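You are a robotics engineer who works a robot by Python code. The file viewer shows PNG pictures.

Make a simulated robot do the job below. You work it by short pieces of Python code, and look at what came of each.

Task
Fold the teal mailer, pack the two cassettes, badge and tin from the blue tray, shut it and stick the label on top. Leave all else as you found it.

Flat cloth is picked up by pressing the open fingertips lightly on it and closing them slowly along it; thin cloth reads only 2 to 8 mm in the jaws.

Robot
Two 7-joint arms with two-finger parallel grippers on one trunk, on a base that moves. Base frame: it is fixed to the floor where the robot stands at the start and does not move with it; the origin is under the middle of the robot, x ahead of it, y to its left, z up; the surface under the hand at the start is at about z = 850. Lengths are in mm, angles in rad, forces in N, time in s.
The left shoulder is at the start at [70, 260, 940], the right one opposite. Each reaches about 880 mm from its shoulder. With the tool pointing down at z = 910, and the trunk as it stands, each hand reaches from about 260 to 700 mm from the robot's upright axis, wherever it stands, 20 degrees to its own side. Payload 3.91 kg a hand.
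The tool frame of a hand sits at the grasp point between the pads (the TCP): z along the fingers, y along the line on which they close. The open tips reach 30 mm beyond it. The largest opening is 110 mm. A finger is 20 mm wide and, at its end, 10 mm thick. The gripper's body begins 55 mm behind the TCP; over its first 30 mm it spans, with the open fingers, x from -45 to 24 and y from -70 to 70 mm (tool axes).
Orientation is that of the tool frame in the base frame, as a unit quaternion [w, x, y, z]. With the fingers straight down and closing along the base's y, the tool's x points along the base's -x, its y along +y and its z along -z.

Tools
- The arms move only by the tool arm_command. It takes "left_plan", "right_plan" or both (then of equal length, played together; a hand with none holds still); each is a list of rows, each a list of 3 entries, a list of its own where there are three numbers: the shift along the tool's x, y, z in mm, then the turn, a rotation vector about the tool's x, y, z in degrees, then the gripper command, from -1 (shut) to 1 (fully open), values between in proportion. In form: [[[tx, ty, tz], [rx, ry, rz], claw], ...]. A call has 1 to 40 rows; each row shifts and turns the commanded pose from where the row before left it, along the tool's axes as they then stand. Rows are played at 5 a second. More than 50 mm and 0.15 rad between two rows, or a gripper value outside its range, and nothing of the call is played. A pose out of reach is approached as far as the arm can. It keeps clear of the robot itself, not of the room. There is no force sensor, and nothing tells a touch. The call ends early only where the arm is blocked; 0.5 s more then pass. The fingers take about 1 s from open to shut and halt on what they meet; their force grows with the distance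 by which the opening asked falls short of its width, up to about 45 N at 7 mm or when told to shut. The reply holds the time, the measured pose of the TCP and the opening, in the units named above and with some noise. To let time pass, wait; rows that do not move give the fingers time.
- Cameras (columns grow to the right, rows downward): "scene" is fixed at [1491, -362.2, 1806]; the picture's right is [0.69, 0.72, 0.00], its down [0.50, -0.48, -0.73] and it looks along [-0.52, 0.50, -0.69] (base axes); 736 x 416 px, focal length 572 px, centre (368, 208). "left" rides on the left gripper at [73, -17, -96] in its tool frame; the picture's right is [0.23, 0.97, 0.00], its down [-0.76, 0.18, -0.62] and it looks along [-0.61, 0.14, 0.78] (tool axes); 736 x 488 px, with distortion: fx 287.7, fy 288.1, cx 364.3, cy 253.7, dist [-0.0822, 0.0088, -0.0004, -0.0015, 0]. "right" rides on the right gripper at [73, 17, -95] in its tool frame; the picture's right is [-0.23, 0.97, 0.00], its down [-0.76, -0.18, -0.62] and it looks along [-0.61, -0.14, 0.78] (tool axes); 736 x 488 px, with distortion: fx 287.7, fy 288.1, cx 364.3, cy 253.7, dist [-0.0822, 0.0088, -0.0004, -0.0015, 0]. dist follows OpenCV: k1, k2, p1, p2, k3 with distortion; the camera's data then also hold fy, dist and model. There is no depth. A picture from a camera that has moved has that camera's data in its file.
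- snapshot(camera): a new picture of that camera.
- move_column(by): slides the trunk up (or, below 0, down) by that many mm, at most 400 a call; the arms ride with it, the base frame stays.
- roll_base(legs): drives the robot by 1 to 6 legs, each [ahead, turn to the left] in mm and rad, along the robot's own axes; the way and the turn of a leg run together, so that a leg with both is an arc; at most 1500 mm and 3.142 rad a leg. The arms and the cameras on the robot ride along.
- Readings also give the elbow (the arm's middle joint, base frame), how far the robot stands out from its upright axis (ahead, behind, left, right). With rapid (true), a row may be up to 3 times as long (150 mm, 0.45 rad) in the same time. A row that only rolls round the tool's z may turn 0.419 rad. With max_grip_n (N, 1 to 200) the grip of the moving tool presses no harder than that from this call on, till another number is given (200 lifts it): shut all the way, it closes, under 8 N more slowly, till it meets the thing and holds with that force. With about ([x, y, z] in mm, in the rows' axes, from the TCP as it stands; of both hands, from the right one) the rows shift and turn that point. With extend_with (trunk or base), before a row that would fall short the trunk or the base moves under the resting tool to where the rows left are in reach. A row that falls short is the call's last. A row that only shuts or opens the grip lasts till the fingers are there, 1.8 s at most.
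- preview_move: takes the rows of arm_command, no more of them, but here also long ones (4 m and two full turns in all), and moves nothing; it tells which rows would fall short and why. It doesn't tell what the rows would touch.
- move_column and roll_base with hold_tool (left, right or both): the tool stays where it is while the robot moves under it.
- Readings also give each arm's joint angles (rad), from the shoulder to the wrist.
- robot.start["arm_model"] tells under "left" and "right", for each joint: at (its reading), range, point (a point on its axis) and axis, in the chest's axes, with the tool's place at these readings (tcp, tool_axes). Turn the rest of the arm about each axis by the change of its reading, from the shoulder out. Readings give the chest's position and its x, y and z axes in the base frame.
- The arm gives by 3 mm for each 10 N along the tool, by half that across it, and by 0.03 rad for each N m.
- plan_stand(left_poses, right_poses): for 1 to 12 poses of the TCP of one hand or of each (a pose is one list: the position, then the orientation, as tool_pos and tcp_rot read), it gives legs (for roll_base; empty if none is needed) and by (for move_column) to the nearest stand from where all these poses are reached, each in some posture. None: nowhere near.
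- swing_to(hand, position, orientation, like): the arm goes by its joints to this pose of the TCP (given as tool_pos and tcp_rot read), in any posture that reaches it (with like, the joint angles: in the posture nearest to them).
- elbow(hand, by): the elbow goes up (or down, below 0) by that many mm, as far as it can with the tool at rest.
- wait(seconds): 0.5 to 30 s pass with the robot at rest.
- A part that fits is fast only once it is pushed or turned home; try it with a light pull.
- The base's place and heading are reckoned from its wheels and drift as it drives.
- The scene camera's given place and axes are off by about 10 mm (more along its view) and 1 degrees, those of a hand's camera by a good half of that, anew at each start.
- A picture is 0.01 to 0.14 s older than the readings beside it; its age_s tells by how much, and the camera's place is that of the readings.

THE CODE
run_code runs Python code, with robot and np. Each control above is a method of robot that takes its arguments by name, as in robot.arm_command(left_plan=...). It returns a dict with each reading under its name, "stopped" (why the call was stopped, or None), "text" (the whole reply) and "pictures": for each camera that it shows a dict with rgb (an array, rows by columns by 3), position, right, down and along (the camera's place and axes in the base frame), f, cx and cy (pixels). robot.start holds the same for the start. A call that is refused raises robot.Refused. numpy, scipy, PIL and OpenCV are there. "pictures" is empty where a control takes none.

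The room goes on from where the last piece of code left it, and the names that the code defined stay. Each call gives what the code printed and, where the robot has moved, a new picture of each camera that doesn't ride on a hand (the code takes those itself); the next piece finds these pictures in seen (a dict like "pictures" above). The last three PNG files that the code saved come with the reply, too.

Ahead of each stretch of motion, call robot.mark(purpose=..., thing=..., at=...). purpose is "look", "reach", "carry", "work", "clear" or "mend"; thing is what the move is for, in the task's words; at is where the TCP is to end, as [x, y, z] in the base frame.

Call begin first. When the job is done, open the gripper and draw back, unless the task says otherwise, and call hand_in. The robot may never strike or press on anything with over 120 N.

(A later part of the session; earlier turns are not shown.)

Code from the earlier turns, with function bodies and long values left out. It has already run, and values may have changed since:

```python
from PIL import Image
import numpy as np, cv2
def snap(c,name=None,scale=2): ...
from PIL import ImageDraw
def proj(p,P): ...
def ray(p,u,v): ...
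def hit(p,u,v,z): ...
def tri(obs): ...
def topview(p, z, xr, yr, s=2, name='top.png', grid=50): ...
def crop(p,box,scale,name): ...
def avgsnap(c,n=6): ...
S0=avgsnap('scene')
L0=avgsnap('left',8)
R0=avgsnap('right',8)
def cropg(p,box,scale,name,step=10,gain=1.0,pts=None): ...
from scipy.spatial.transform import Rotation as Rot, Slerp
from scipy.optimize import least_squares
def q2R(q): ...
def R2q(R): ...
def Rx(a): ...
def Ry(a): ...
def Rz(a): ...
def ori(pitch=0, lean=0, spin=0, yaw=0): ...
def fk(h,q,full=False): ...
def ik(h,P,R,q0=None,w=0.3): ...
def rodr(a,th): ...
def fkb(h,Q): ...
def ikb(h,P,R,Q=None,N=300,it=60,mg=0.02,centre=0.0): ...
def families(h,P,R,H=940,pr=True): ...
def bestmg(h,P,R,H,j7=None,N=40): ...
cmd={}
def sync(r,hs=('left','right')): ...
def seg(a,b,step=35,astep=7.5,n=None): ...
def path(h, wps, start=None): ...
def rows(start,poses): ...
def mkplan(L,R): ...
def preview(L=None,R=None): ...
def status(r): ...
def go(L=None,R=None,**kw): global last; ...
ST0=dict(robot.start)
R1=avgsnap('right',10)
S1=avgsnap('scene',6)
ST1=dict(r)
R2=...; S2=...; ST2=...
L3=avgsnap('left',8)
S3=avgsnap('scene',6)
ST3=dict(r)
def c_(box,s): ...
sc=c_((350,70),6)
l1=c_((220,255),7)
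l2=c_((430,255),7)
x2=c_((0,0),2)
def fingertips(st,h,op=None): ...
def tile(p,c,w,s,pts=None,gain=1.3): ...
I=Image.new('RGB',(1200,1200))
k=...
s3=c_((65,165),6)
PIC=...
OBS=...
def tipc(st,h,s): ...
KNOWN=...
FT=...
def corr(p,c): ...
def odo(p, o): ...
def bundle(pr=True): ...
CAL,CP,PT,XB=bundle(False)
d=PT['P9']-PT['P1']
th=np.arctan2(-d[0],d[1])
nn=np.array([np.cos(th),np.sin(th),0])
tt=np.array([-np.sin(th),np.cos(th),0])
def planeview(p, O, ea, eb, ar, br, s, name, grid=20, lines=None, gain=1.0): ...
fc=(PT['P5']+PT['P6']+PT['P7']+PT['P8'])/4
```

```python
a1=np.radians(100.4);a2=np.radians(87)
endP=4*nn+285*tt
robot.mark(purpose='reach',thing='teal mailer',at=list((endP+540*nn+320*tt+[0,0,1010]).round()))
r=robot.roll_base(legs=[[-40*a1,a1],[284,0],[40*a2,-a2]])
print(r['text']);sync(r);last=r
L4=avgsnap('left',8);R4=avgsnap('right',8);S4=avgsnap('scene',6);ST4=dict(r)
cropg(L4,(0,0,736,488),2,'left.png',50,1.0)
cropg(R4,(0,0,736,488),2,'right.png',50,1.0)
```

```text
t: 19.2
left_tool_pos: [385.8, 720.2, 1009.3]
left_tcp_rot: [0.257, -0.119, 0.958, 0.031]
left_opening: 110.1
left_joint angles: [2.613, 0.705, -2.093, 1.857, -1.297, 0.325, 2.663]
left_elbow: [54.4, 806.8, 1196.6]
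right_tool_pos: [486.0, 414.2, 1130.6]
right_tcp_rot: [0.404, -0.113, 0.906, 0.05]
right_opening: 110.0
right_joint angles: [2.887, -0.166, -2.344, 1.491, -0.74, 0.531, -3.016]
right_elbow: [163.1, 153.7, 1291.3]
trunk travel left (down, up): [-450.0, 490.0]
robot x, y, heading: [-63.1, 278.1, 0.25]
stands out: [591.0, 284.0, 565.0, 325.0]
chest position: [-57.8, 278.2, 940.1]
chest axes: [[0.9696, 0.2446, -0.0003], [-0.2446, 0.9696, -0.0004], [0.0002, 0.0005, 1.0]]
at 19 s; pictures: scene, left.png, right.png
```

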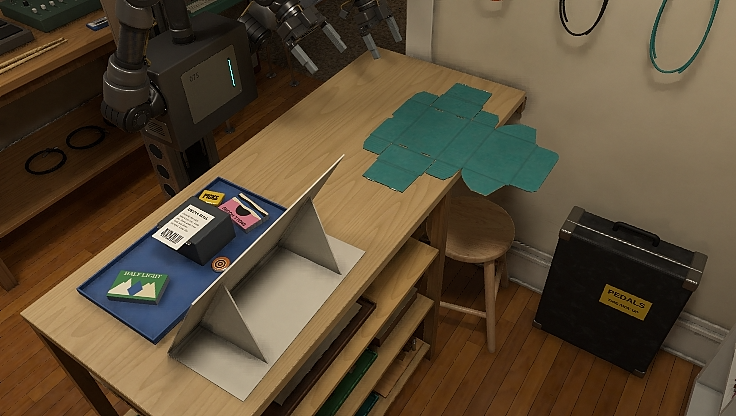

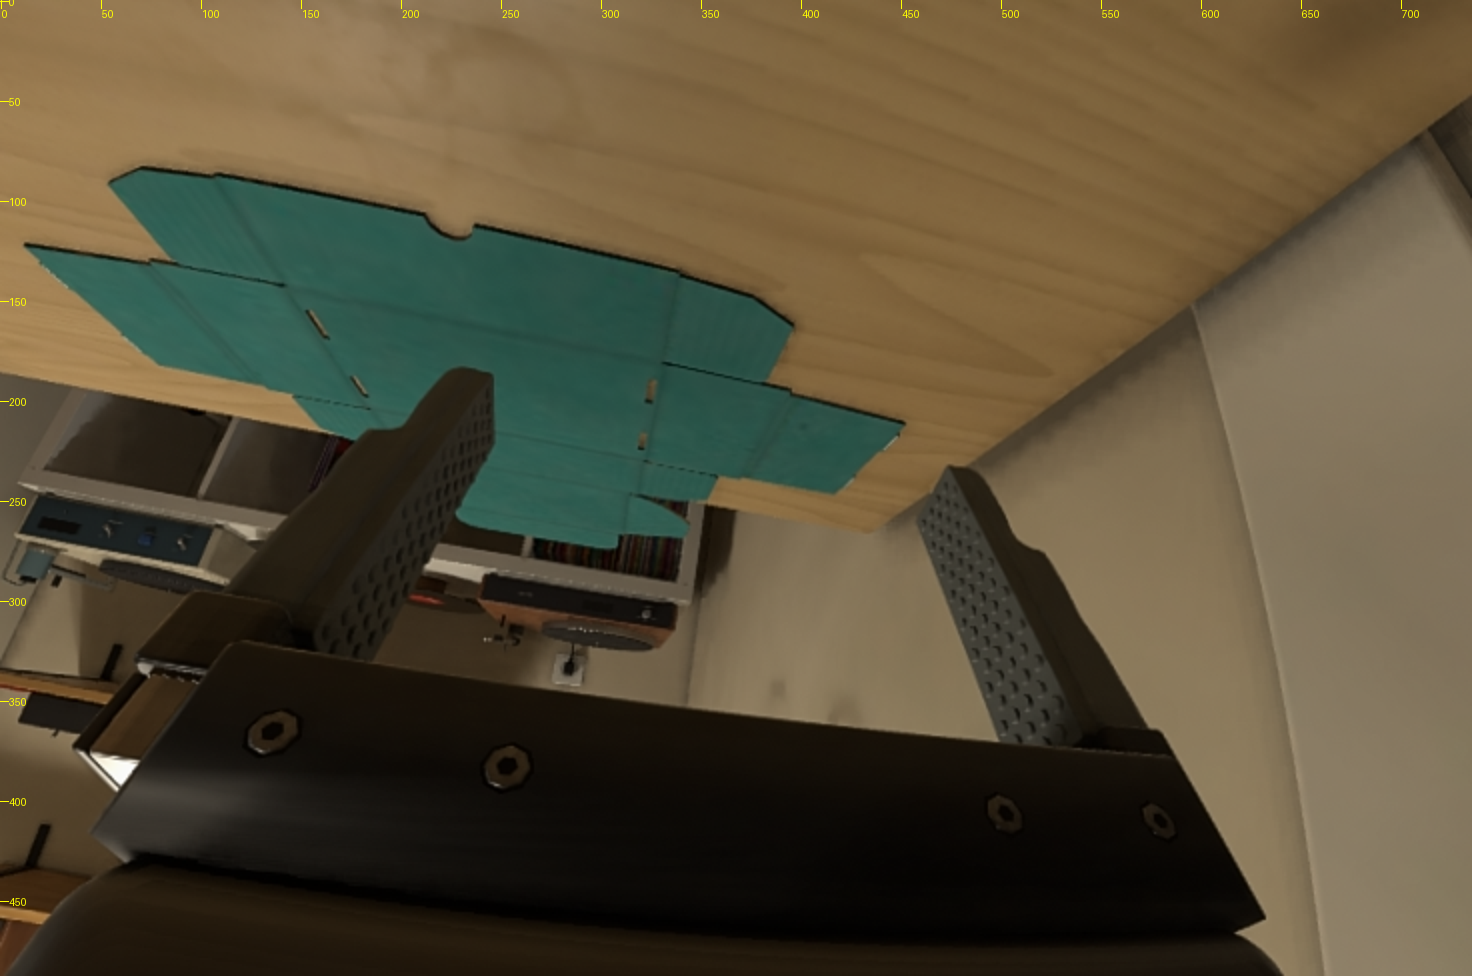

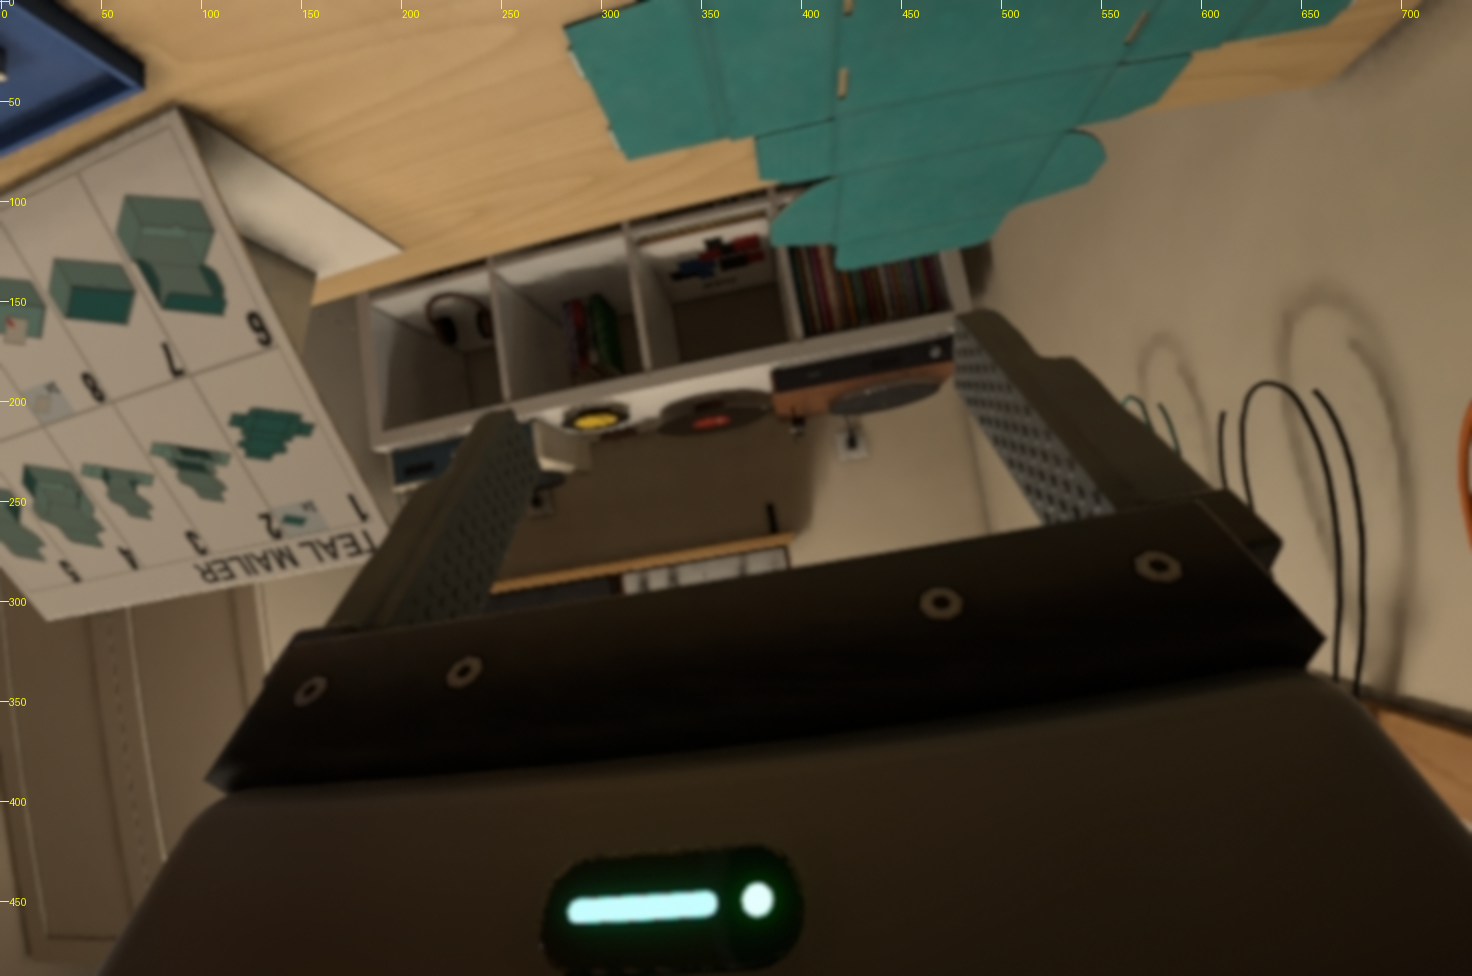

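```python
PIC['L4']=('left',L4,1);PIC['R4']=('right',R4,1)
for n,uv in {'P1':(24,246),'P2':(109,184),'P3':(142,169),'P4':(285,286),'P5':(317,324),'P6':(359,385),'P7':(651,391),'P8':(643,441),'P9':(905,424),'P10':(794,326),'P11':(158,365)}.items(): OBS[n][1]['L4']=x2(*uv)
for n,uv in {'P1':(564,28),'P11':(629,160),'P6':(843,83),'P8':(1136,28),'trayBL':(143,88),'signTR':(47,621)}.items(): OBS[n][1]['R4']=x2(*uv)
CAL,CP,PT,XB=bundle(True)
def fix(p,c): return odo(corr(p,CAL['scene']),XB[21:24]) if c=='scene' else corr(p,CAL[c])
S=fix(S4,'scene')
uv=proj(S,fingertips(ST4,'left')+fingertips(ST4,'right'))
cropg(S,(270,0,420,100),9,'c1.png',10,1.4,uv)
```

```text
P1       [652.3 384.4 853.7] {'L0': [-0.8, 0.7], 'L3': [-0.4, 0.1], 'S': [-0.0, -0.2], 'R0': [1.3, -0.1], 'L4': [0.5, -0.6], 'R4': [-0.3, 0.3]}
P2       [568.8 463.2 854. ] {'L0': [-0.5, 0.4], 'L3': [0.1, 0.5], 'S': [-0.0, -0.5], 'L4': [0.2, -0.8]}
P3       [550.  484.6 854.3] {'L0': [0.3, 0.2], 'L3': [-0.1, 0.2], 'S': [-0.1, 0.1], 'L4': [0.0, -0.4]}
P4       [608.8 534.  854.3] {'L0': [0.6, -0.0], 'L3': [-0.4, 0.1], 'S': [0.3, -0.3], 'L4': [-0.3, -0.7]}
P5       [639.2 546.6 854.3] {'L0': [-0.0, 0.2], 'L3': [-0.4, -0.0], 'S': [-0.3, -0.2], 'L4': [0.6, -0.3]}
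P6       [706.8 562.9 854.4] {'L3': [-0.4, -0.3], 'S': [0.0, -0.1], 'L4': [0.4, 0.2], 'R4': [-0.2, -0.3]}
P7       [594.3 744.7 854.4] {'L3': [0.0, -1.0], 'S': [0.3, -0.0], 'L4': [-0.2, 0.3]}
P8       [660.9 761.1 854.6] {'L3': [-0.5, -0.5], 'S': [-0.0, -0.0], 'L0': [1.1, -0.3], 'L4': [0.2, -0.0], 'R4': [-0.5, -0.0]}
P9       [532.6 895.5 854.2] {'L0': [0.4, -0.0], 'S': [-0.0, 0.1], 'L4': [-0.3, 0.1]}
P10      [492.8 788.  854.2] {'L0': [0.6, -0.1], 'S': [-0.0, 0.2], 'L4': [-0.4, 0.3]}
P11      [768.6 413.  854.4] {'L3': [0.4, 0.5], 'S': [-0.1, -0.7], 'R0': [-1.9, 0.6], 'L4': [0.8, -0.5], 'R4': [-0.4, -0.4]}
trayFL   [407.3 107.5 865.2] {'S': [-0.1, 0.1], 'R0': [0.1, 0.0]}
trayFR   [ 510.4 -308.3  864.2] {'S': [0.1, -0.0], 'R0': [0.0, 0.8], 'R1': [-0.2, -0.4]}
trayBR   [ 742.1 -249.6  864.9] {'S': [-0.4, -0.0], 'R2': [0.8, -0.3]}
trayBL   [640.8 164.5 866.2] {'L3': [-0.8, 0.3], 'R1': [0.1, -1.2], 'R4': [0.6, 0.1]}
pinkFL   [508.  110.7 871.9] {'S': [-0.1, 0.3], 'R0': [-0.6, 0.9], 'R1': [0.8, -0.3]}
pinkBL   [617.1 116.1 871.6] {'S': [0.2, -0.0], 'R0': [0.2, 0.5], 'R1': [-0.1, -0.9], 'L3': [-0.4, 0.1]}
pinkBR   [620.   46.9 871.4] {'S': [-0.3, 0.0], 'R0': [-0.0, 0.6], 'R1': [0.2, -0.2], 'L3': [0.2, -0.1]}
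pinkFR   [510.7  41.9 870.5] {'R0': [-0.6, 1.1], 'R1': [0.4, -0.5]}
labFL    [520.8 -23.9 930.7] {'S': [-0.4, 0.2], 'R1': [0.5, -0.2], 'R0': [-0.1, 0.2]}
labBL    [597.4  -5.3 930.5] {'S': [-0.1, 0.1], 'R1': [0.2, 0.0]}
labBR    [ 624.8 -116.7  930. ] {'S': [-0.2, 0.0], 'R1': [0.1, -0.1], 'R2': [0.1, -0.0]}
labFR    [ 549.  -134.4  929.1] {'S': [-0.1, 0.0], 'R1': [0.1, -0.0]}
gTL      [ 532.4 -217.1  870.7] {'S': [0.1, 0.0], 'R1': [0.2, -0.2], 'R0': [-0.5, 0.1]}
gBL      [ 576.1 -270.7  869. ] {'S': [-0.2, -0.2], 'R1': [-0.4, -0.9], 'R0': [0.7, 2.2]}
gBR      [ 662.1 -202.4  870.7] {'S': [-0.2, -0.0], 'R2': [0.2, -0.1]}
signTR   [ 924.  -205.6 1116.2] {'S': [0.3, -0.0], 'R2': [-1.5, 0.1], 'R4': [-0.0, 0.2]}
tip [0.6 0.7]
tip [0.2 0.6]
tip [ 0.3 -0.3]
tip [-0.2  0.2]
tip [1.  0.2]
tip [0.5 0.1]
tip [0.4 0.5]
tip [0.1 0.6]
tip [ 0.7 -0.2]
tip [ 0.3 -0.2]
left [-0.   0.2]
left [-0.   0.3]
left [ 0.3 -0.2]
left [0.1 0.2]
right [ 0.5 -0.2]
right [ 1.  -0.3]
right [-1.9  0.3]
right [-2.1  0.2]
scene [ 1.91 -5.25 -3.7  -0.28 -1.26  0.38] left [-0.59 -5.01  4.45 -0.12  0.22  0.26] right [-2.12  6.71 -0.56 -0.85  0.72  0.11] ztop,w,tip [854.26   9.34  28.33] odo [4.63 0.8  0.08]
at 19 s; pictures: c1.png
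```

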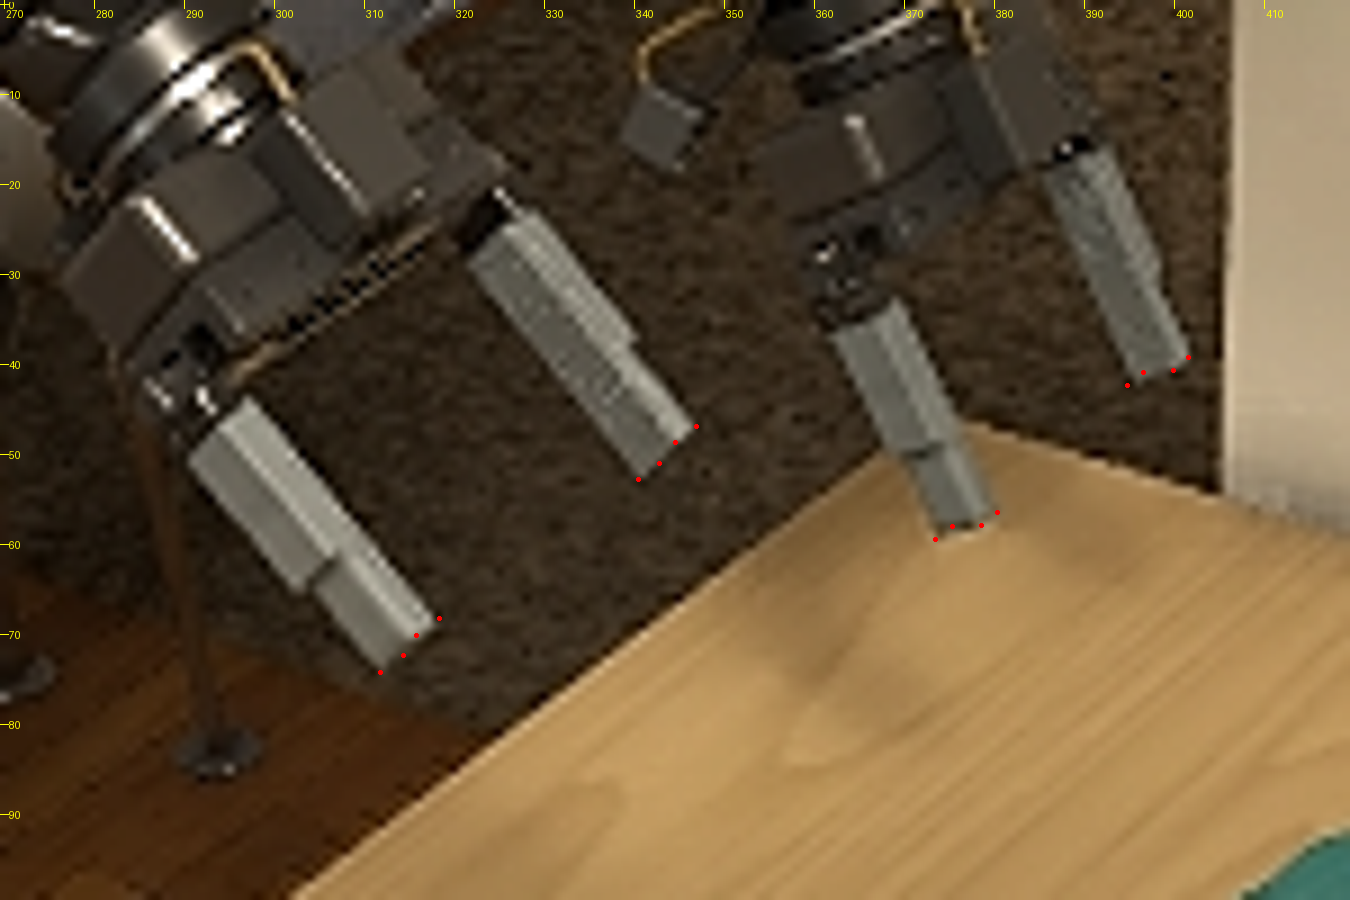

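```python
def o1(P):
    c=np.array([500,400,0]);return np.array(P)
d=PT['P9']-PT['P1'];TH=np.degrees(np.arctan2(-d[0],d[1]));RT=Rz(TH);nn,tt=RT[:,0],RT[:,1];zz=np.array([0,0,1.])
def T(n,t,z): return RT@np.array([n,t,z],float)
def iT(P): return RT.T@np.array(P,float)
def oT(pitch=0,lean=0,spin=0,yaw=0): return RT@ori(pitch,lean,spin,yaw)
def at(P,R,off): return np.array(P,float)-R@np.array(off,float)
fc=iT((PT['P5']+PT['P6']+PT['P7']+PT['P8'])/4);print(TH,fc,'robot',iT(last['chest position']))
for nm,u,v in [('FLcorner',375,46.3),('FRcorner',20,312.5),('mid',250,135.5)]: print(nm,iT(hit(S,u,v,851.5)).round())
planeview(S,T(0,0,851.5),nn,tt,(300,700),(0,850),1.7,'top.png',50)
ZT=853.5
def holdL(n,t,p,dz): R=oT(p);return (at(T(n,t,ZT+dz),R,[10,0,30]),R,110)
tH=fc[1]+100;nH=fc[0]+5
pL=path('left',[holdL(nH-40,tH,36,50),holdL(nH,tH,36,10)+(20,),holdL(nH,tH,36,-2.5)+(5,)])
dn=487-fc[0];dt=385-fc[1]
drag=[holdL(nH+dn*s,tH+dt*s,p,-2.5) for s,p in [(0.33,23),(0.66,9),(0.9,1),(1,0)]]
pR=path('right',[(T(400,300,990),oT(35),0)])
preview(L=pL+path('left',drag,pL[-1]),R=pR)
```

```text
13.183405620435709 [782.28613158 488.27148329 854.44824246] robot [  7.17208323 284.05042021 940.1       ]
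FLcorner [376. 815. 852.]
FRcorner [ 369. -516.  852.]
mid [359. 199. 852.]
every row is in reach
at 19 s; pictures: scene, top.png
```

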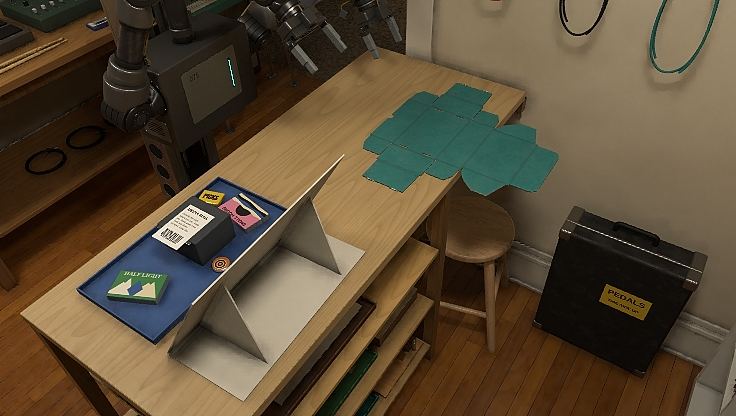

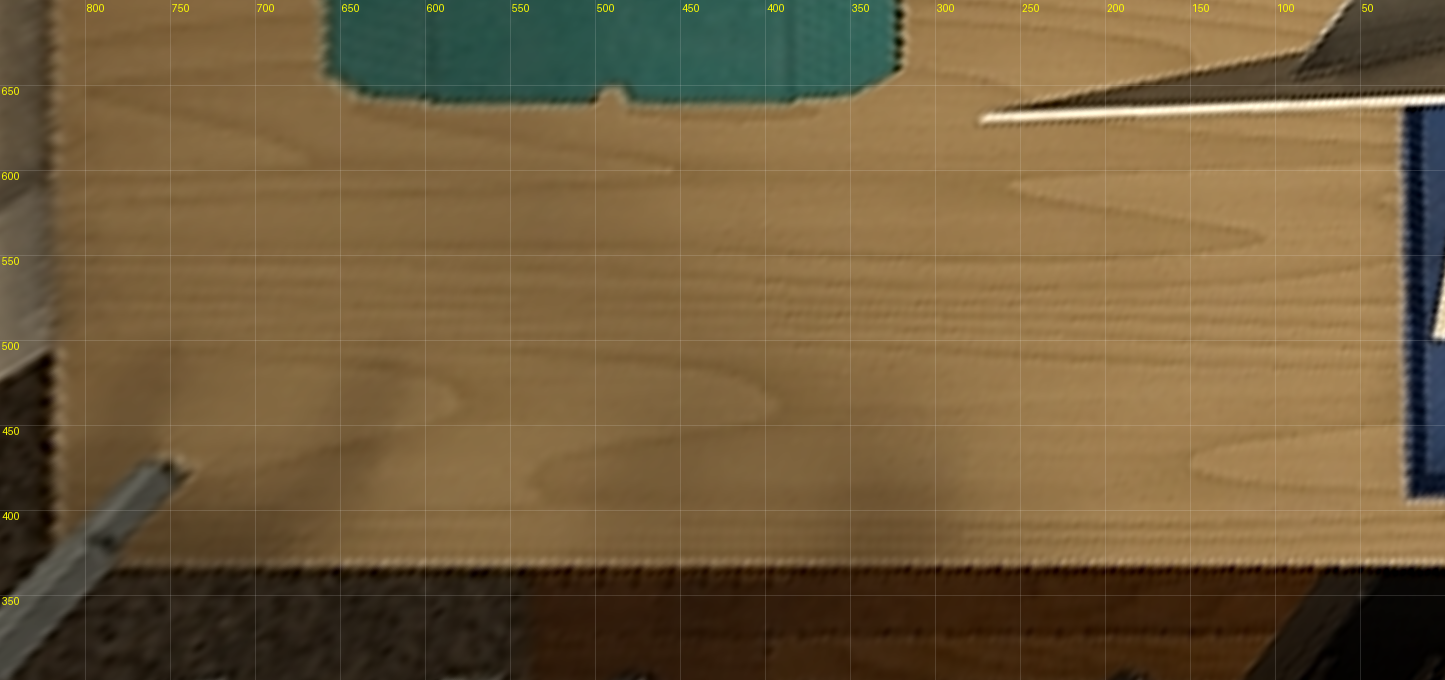

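```python
robot.mark(purpose='reach',thing='teal mailer',at=list(pL[-1][0].round()))
pR=path('right',[(T(400,300,960),oT(35),0,-len(pL))])
r=go(L=pL,R=pR)
def meas(n=6):
    rs=[robot.snapshot(camera='scene') for i in range(n)]
    out={}
    for h in('left','right'):
        if h+'_tool_pos' not in rs[0]: print(rs[0].keys());return
        P=np.mean([x[h+'_tool_pos'] for x in rs],0);R=Rot.from_matrix([q2R(x[h+'_tcp_rot']) for x in rs]).mean().as_matrix()
        out[h]=(P,R,np.mean([x[h+'_opening'] for x in rs]))
        print(h,'T',iT(P).round(1),'err',iT(P-cmd[h][0]).round(2),'rot',iT(np.degrees(Rot.from_matrix(R@cmd[h][1].T).as_rotvec())).round(2),'open',round(out[h][2],1))
    return out
M=meas()
```

```text
left [623.4 750.3 883.8] err [0.3 0.2 2.7] rot [ 0.   0.1 -0.3] open 110.0 q [ 2.07  0.37 -2.18  1.05 -0.92  0.21  2.34]
right [320.2 384.3 958.2] err [-0.8  1.  -1.8] rot [ 0.1 -0.4 -0. ] open 0.0 q [ 2.72 -0.07 -1.78  2.12 -1.09  0.33 -2.48]
t 22.3 stopped None chest [-58.1, 277.8, 940.4]
dict_keys(['stopped', 'text', 'taken', 'pictures'])
at 22 s; pictures: scene
```

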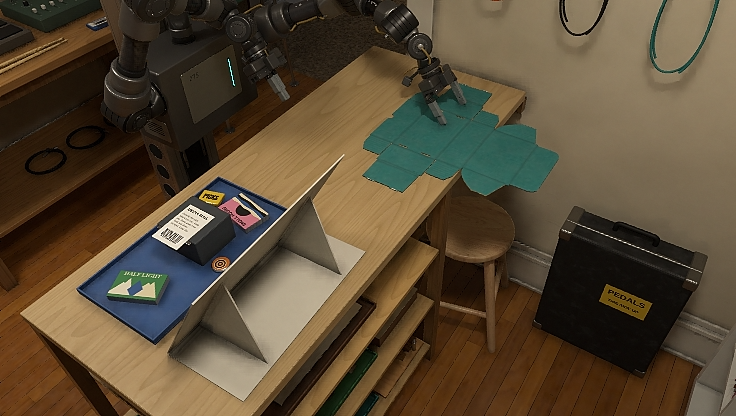

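```python
def camR(p):
    A=np.stack([p['right'],p['down'],p['along']],1);U,_,Vt=np.linalg.svd(A);return U@Vt
MOUNT={}
for h,ls in (('left',[(L0,ST0),(L3,ST3),(L4,ST4)]),('right',[(R0,ST0),(R2,ST2),(R4,ST4)])):
    ps=[];Rs=[]
    for p,st in ls:
        R=q2R(st[h+'_tcp_rot']);ps.append(R.T@(p['position']-st[h+'_tool_pos']));Rs.append(R.T@camR(p))
    print(h,np.round(ps,1));MOUNT[h]=(np.mean(ps,0),Rot.from_matrix(Rs).mean().as_matrix())
def toolof(p,h):
    R=camR(p)@MOUNT[h][1].T;return p['position']-R@MOUNT[h][0],R
def meas(n=5,pr=True):
    out={}
    for h in('left','right'):
        p=avgsnap(h,n);P,R=toolof(p,h);out[h]=(P,R,fix(p,h),p)
        if pr: print(h,'T',iT(P).round(1),'err',iT(P-cmd[h][0]).round(2),'rot',iT(np.degrees(Rot.from_matrix(R@cmd[h][1].T).as_rotvec())).round(2))
    return out
M=meas();M=meas()
print(robot.snapshot(camera='left')['text'])
cropg(M['left'][2],(0,0,736,488),2,'left.png',50,1.0)
```

```text
left [[ 72.3 -16.4 -97.1]
 [ 73.7 -16.4 -95.5]
 [ 71.5 -17.  -97.3]]
right [[ 73.3  16.6 -95. ]
 [ 73.1  17.2 -96.1]
 [ 72.8  15.8 -96.3]]
left T [777.8 589.7 883.5] err [0.04 1.39 2.32] rot [ 0.02  0.1  -0.31]
right T [399.  301.4 959.6] err [-0.98  1.37 -0.38] rot [ 0.16 -0.37 -0.1 ]
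left T [777.8 589.7 883.5] err [0.04 1.39 2.32] rot [ 0.02  0.1  -0.31]
right T [399.  301.4 959.6] err [-0.98  1.37 -0.38] rot [ 0.16 -0.37 -0.1 ]
taken
at 22 s; pictures: left.png
```

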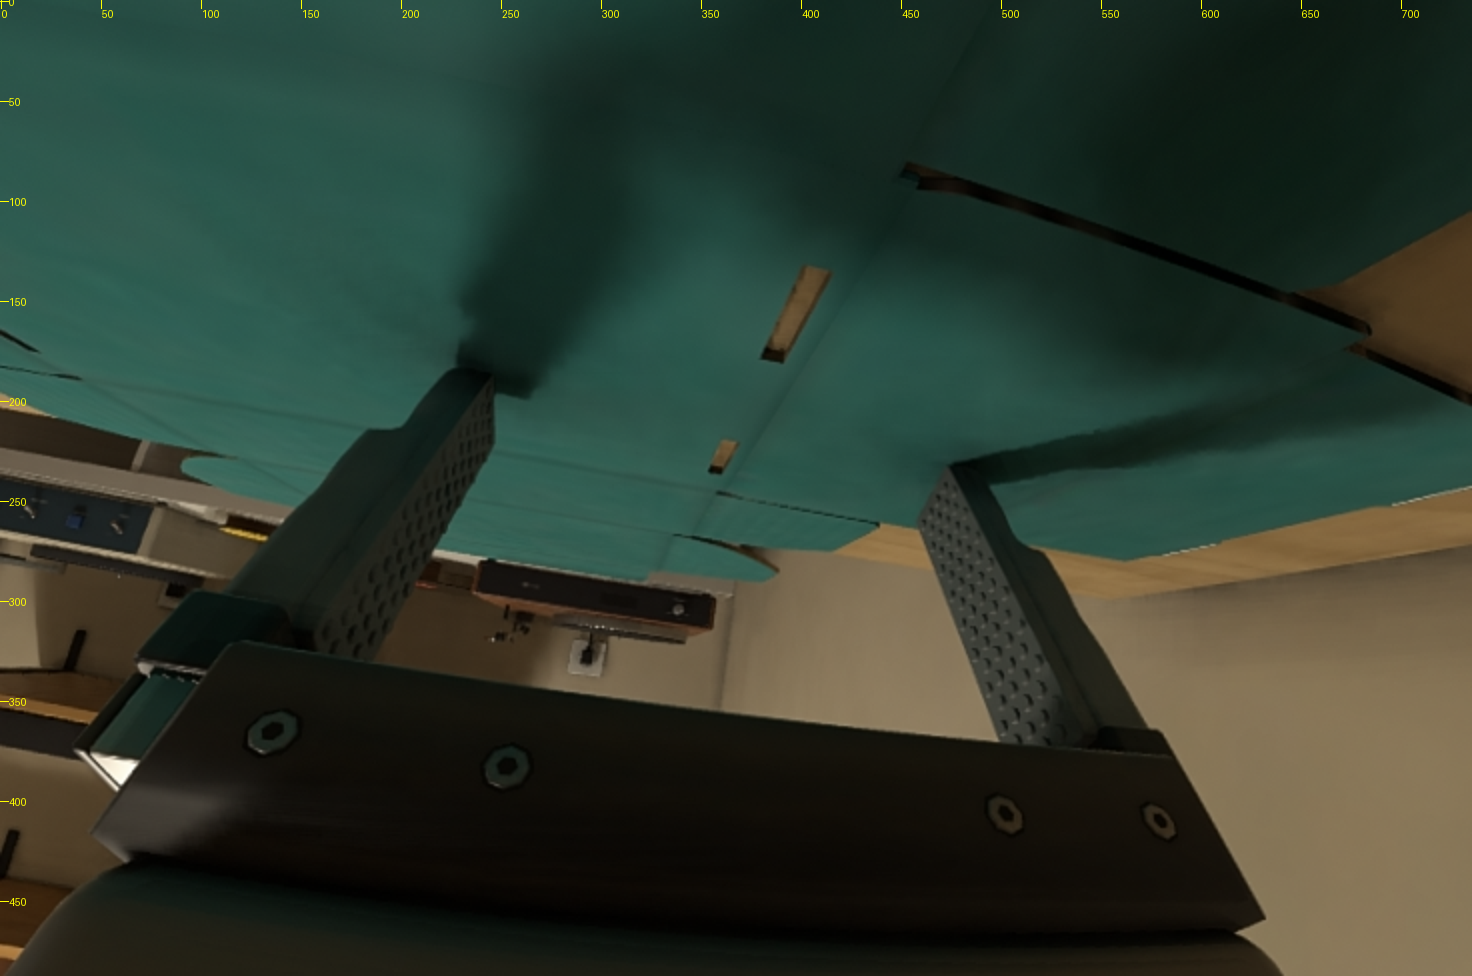

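```python
dn=483-fc[0];dt=385-fc[1]
drag=[holdL(nH+dn*s,tH+dt*s,p,-2.7)+(st,) for s,p,st in [(0.04,35,12),(0.33,23,25),(0.66,9,25),(0.9,1,25),(1,0,15)]]
robot.mark(purpose='carry',thing='teal mailer',at=list(drag[-1][0].round()))
r=go(L=path('left',drag))
def scene(n=4): return fix(avgsnap('scene',n),'scene')
S=scene()
planeview(S,T(0,0,ZT),nn,tt,(320,860),(90,680),2.3,'top.png',20,gain=1.4)
M=meas()
```

```text
left [374.1 584.7 883.3] err [-0.2 -1.1  2.5] rot [-0.1  0.1  0. ] open 110.0 q [ 2.33  0.41 -2.05  1.84 -1.25  0.63  2.92]
right [320.7 382.6 960.2] err [-0.3 -0.7  0.2] rot [ 0.1 -0.2 -0.1] open 0.0 q [ 2.72 -0.07 -1.78  2.12 -1.09  0.34 -2.48]
t 25.8 stopped None chest [-58.9, 277.2, 940.0]
left T [497.4 486.  882.5] err [-0.59  1.02  1.72] rot [-0.11 -0.06  0.01]
right T [397.8 300.6 959.3] err [-2.21  0.6  -0.73] rot [ 0.11 -0.19 -0.04]
at 26 s; pictures: scene, top.png
```

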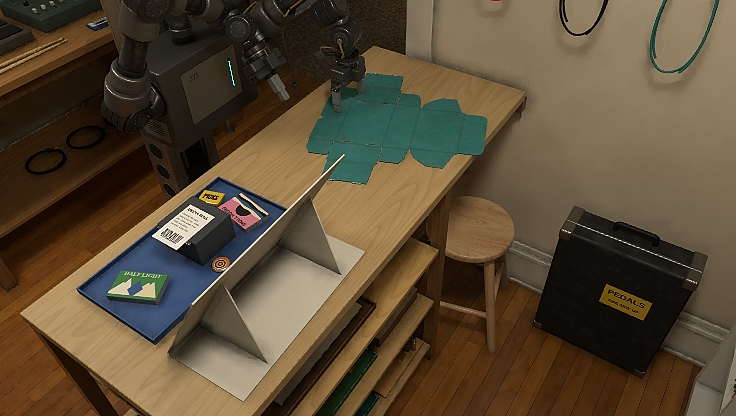

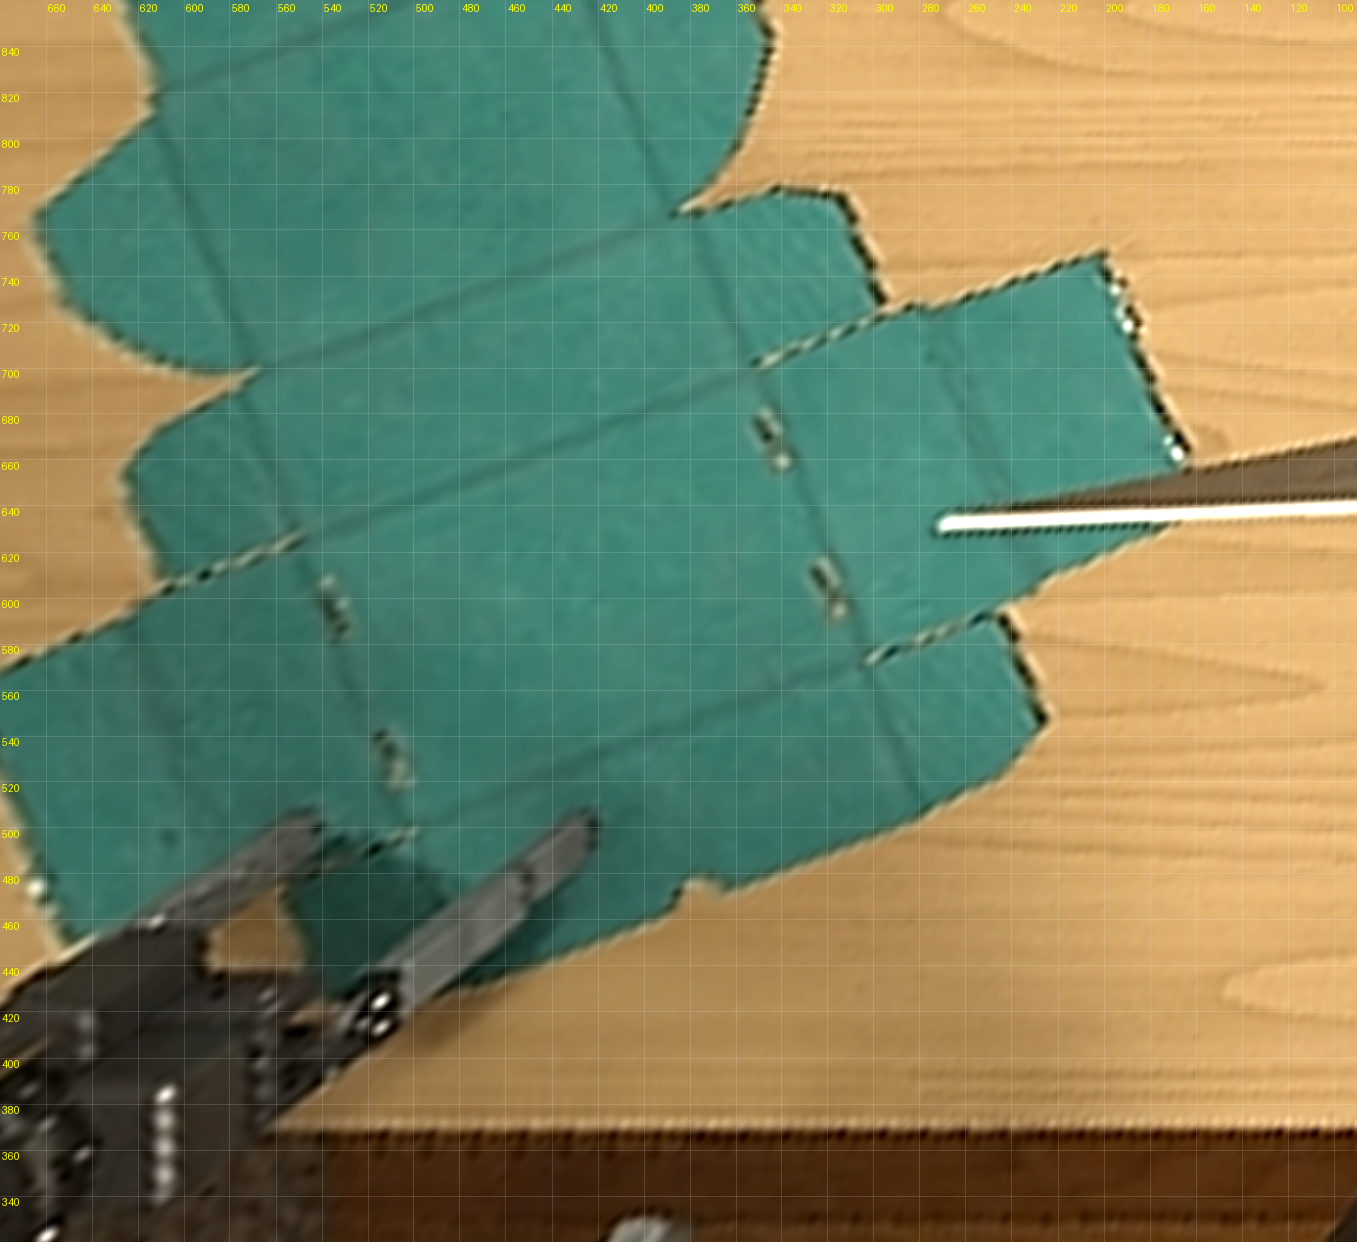

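```python
# box frame: x=v (away), y=u (left), z up from the top face of the floor
def hinge(p,a,deg):
    R=Rot.from_rotvec(np.array(a,float)*np.radians(deg)).as_matrix();M=np.eye(4);M[:3,:3]=R;M[:3,3]=np.array(p,float)-R@np.array(p,float);return M
def model(A):
    g=lambda k:A.get(k,0);P={}
    def add(n,M,pts): P[n]=(np.array([[v,u,0,1] for v,u in pts])@M.T)[:,:3]
    I4=np.eye(4);add('floor',I4,[(-66.7,-107),(-66.7,107),(66.7,107),(66.7,-107)])
    F=hinge([-66.7,0,0],[0,1,0],g('front'));B=hinge([66.7,0,0],[0,-1,0],g('back'))
    add('front',F,[(-66.7,-105),(-140.5,-105),(-140.5,-10),(-131,0),(-140.5,10),(-140.5,105),(-66.7,105)])
    add('back',B,[(66.7,-105),(142,-105),(142,105),(66.7,105)])
    Ld=B@hinge([142,0,0],[0,-1,0],g('lid'));add('lid',Ld,[(142,-97),(271,-97),(271,97),(142,97)])
    add('tuck',Ld@hinge([271,0,0],[0,-1,0],g('tuck')),[(271,-94),(320,-93),(334,-87),(340,-74),(340,74),(334,87),(320,93),(271,94)])
    for s,k in((1,'L'),(-1,'R')):
        for M,sv,nm in((F,-1,'ef'),(B,1,'eb')):
            add(nm+k,M@hinge([0,s*104.5,0],[s,0,0],g(nm+k)),[(sv*69.5,s*104.5),(sv*69.5,s*167),(sv*123,s*167),(sv*136.5,s*141),(sv*139,s*104.5)])
        O=hinge([0,s*107,0],[s,0,0],g('out'+k));add('out'+k,O,[(-67,s*107),(-67,s*183),(67,s*183),(67,s*107)])
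        St=O@hinge([0,s*183,0],[s,0,0],g('in'+k)/2);In=St@hinge([0,s*189.5,0],[s,0,0],g('in'+k)/2)
        add('strip'+k,St,[(-63,s*183),(-63,s*189.5),(63,s*189.5),(63,s*183)])
        add('in'+k,In,[(-63,s*189.5),(-60,s*262),(-48,s*262),(-46,s*265),(-24,s*265),(-22,s*262),(22,s*262),(24,s*265),(46,s*265),(48,s*262),(60,s*262),(63,s*189.5)])
        add('dust'+k,Ld@hinge([0,s*97,0],[s,0,0],g('dust'+k)),[(144,s*97),(150,s*118),(163,s*137),(181,s*152),(200,s*164),(240,s*164),(266,s*97)])
        for sv in(-1,1): add('slot%d'%sv+k,I4,[(sv*21,s*99),(sv*49,s*99),(sv*49,s*103.7),(sv*21,s*103.7)])
    return P
BX=dict(n=599.5,t=426.6,yaw=21.0);ANG={}
def B(v,u,z,bx=None):
    bx=bx or BX;return T(bx['n'],bx['t'],ZT)+RT@Rz(bx['yaw'])@np.array([v,u,z],float)
def iB(P,bx=None):
    bx=bx or BX;return (RT@Rz(bx['yaw'])).T@(np.array(P,float)-T(bx['n'],bx['t'],ZT))
def oB(pitch=0,lean=0,spin=0,yaw=0,bx=None): return RT@Rz((bx or BX)['yaw'])@ori(pitch,lean,spin,yaw)
def overlay(p,box,scale,name,A=None,gain=1.4,only=None,extra=None,alpha=150):
    cropg(p,box,scale,name,10 if scale>4 else 50,gain);I=Image.open(name).convert('RGB');D=ImageDraw.Draw(I,'RGBA')
    for n,pts in model(ANG if A is None else A).items():
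        if only is not None and not any(n.startswith(o) for o in only): continue
        W=np.array([B(*q) for q in pts]);W=np.vstack([W,W[:1]])
        W=np.vstack([np.linspace(a,b,12) for a,b in zip(W[:-1],W[1:])])
        ok=(W-p['position'])@p['along']>0.45*np.linalg.norm(W-p['position'],axis=1)
        uv=(proj(p,W)-box[:2]+.5)*scale
        for i in range(len(W)-1):
            if ok[i] and ok[i+1]: D.line([tuple(uv[i]),tuple(uv[i+1])],fill=(255,60,60,alpha))
    for P in (extra if extra is not None else []):
        X,Y=(proj(p,P)[0]-box[:2]+.5)*scale;D.ellipse([X-2,Y-2,X+2,Y+2],fill=(255,255,0))
    I.save(name)
overlay(S,(285,55,505,195),6,'c1.png')
overlay(M['left'][2],(0,0,736,488),2,'left.png',gain=1.2)
B0=dict(BX);B1=dict(n=483,t=385,yaw=0)
def bxs(s): return {k:B0[k]+(B1[k]-B0[k])*s for k in B0}
def hL(bx,dz,p=12): R=oB(p,0,0,-14,bx);return (at(B(15,95,dz,bx),R,[10,0,30]),R,110)
def hR(bx,dz): R=oB(30,0,0,-8,bx);return (at(B(-35,-85,dz,bx),R,[10,0,30]),R,0)
pL=path('left',[(cmd['left'][0]+[0,0,14],None,None,10),hL(B0,12),hL(B0,-5)+(7,)])
pR=path('right',[hR(B0,20)+(-(len(pL)-3),),hR(B0,-4.5)+(-3,)])
ss=[0.05,0.15,0.28,0.42,0.56,0.7,0.83,0.94,1]
dL=[hL(bxs(s),-5,12-4*s) for s in ss];dR=[hR(bxs(s),-4.5) for s in ss]
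print(len(pL),len(pR),[np.linalg.norm(r_[0]).round() for r_ in rows(cmd['right'],pR)])
preview(L=pL+dL,R=pR+dR)
```

```text
8 8 [np.float64(40.0), np.float64(40.0), np.float64(40.0), np.float64(40.0), np.float64(40.0), np.float64(8.0), np.float64(8.0), np.float64(8.0)]
every row is in reach
at 26 s; pictures: scene, c1.png, left.png
```

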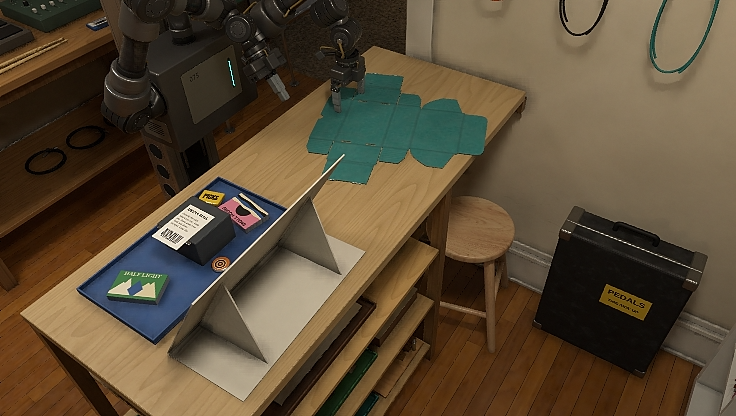

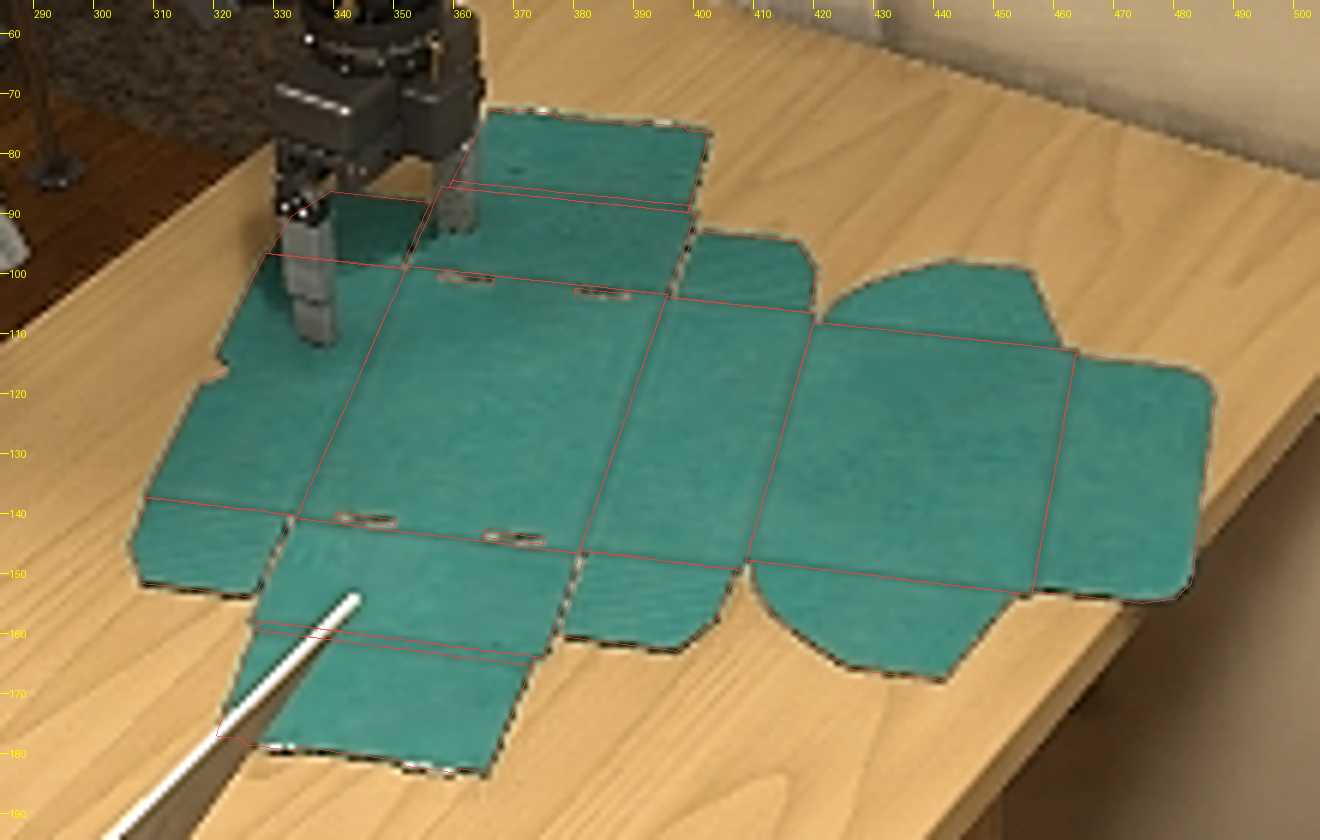

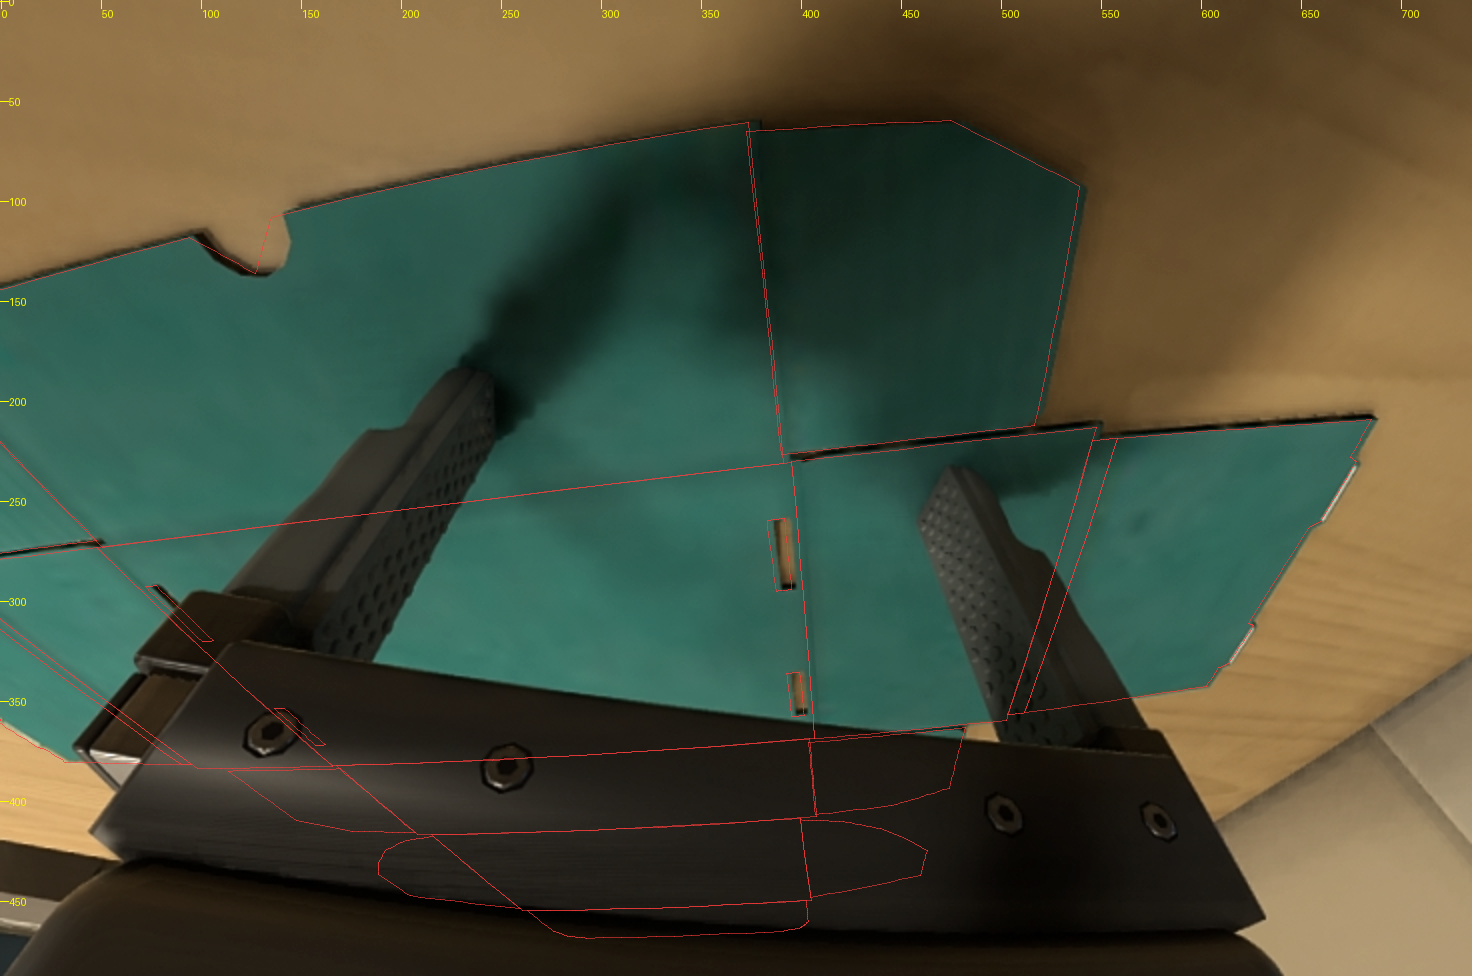

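```python
robot.mark(purpose='mend',thing='teal mailer',at=list(dL[-1][0].round()))
r=go(L=pL+dL,R=pR+dR)
S=scene();M=meas()
BX=dict(B1)
overlay(S,(255,55,475,195),6,'c1.png')
overlay(M['left'][2],(0,0,736,488),2,'left.png',gain=1.2)
overlay(M['right'][2],(0,0,736,488),2,'right.png',gain=1.2)
```

```text
left [380.9 582.4 884.7] err [-0.2  1.6  5.1] rot [-0.1 -0.1  0.1] open 110.1 q [ 2.37  0.44 -2.06  1.94 -1.15  0.49  2.78]
right [363.  395.5 883.1] err [1.5 1.8 3.1] rot [ 0.5 -0.8 -0.2] open 0.0 q [ 2.61 -0.19 -2.    2.05 -0.95  0.26 -2.39]
t 29.7 stopped None chest [-59.7, 276.4, 939.6]
left T [503.8 480.  884.2] err [0.27 1.42 4.63] rot [-0.06 -0.21  0.15]
right T [442.9 300.8 883.8] err [ 1.22 -0.04  3.87] rot [ 0.27 -0.76 -0.05]
at 30 s; pictures: scene, c1.png, left.png, right.png
```

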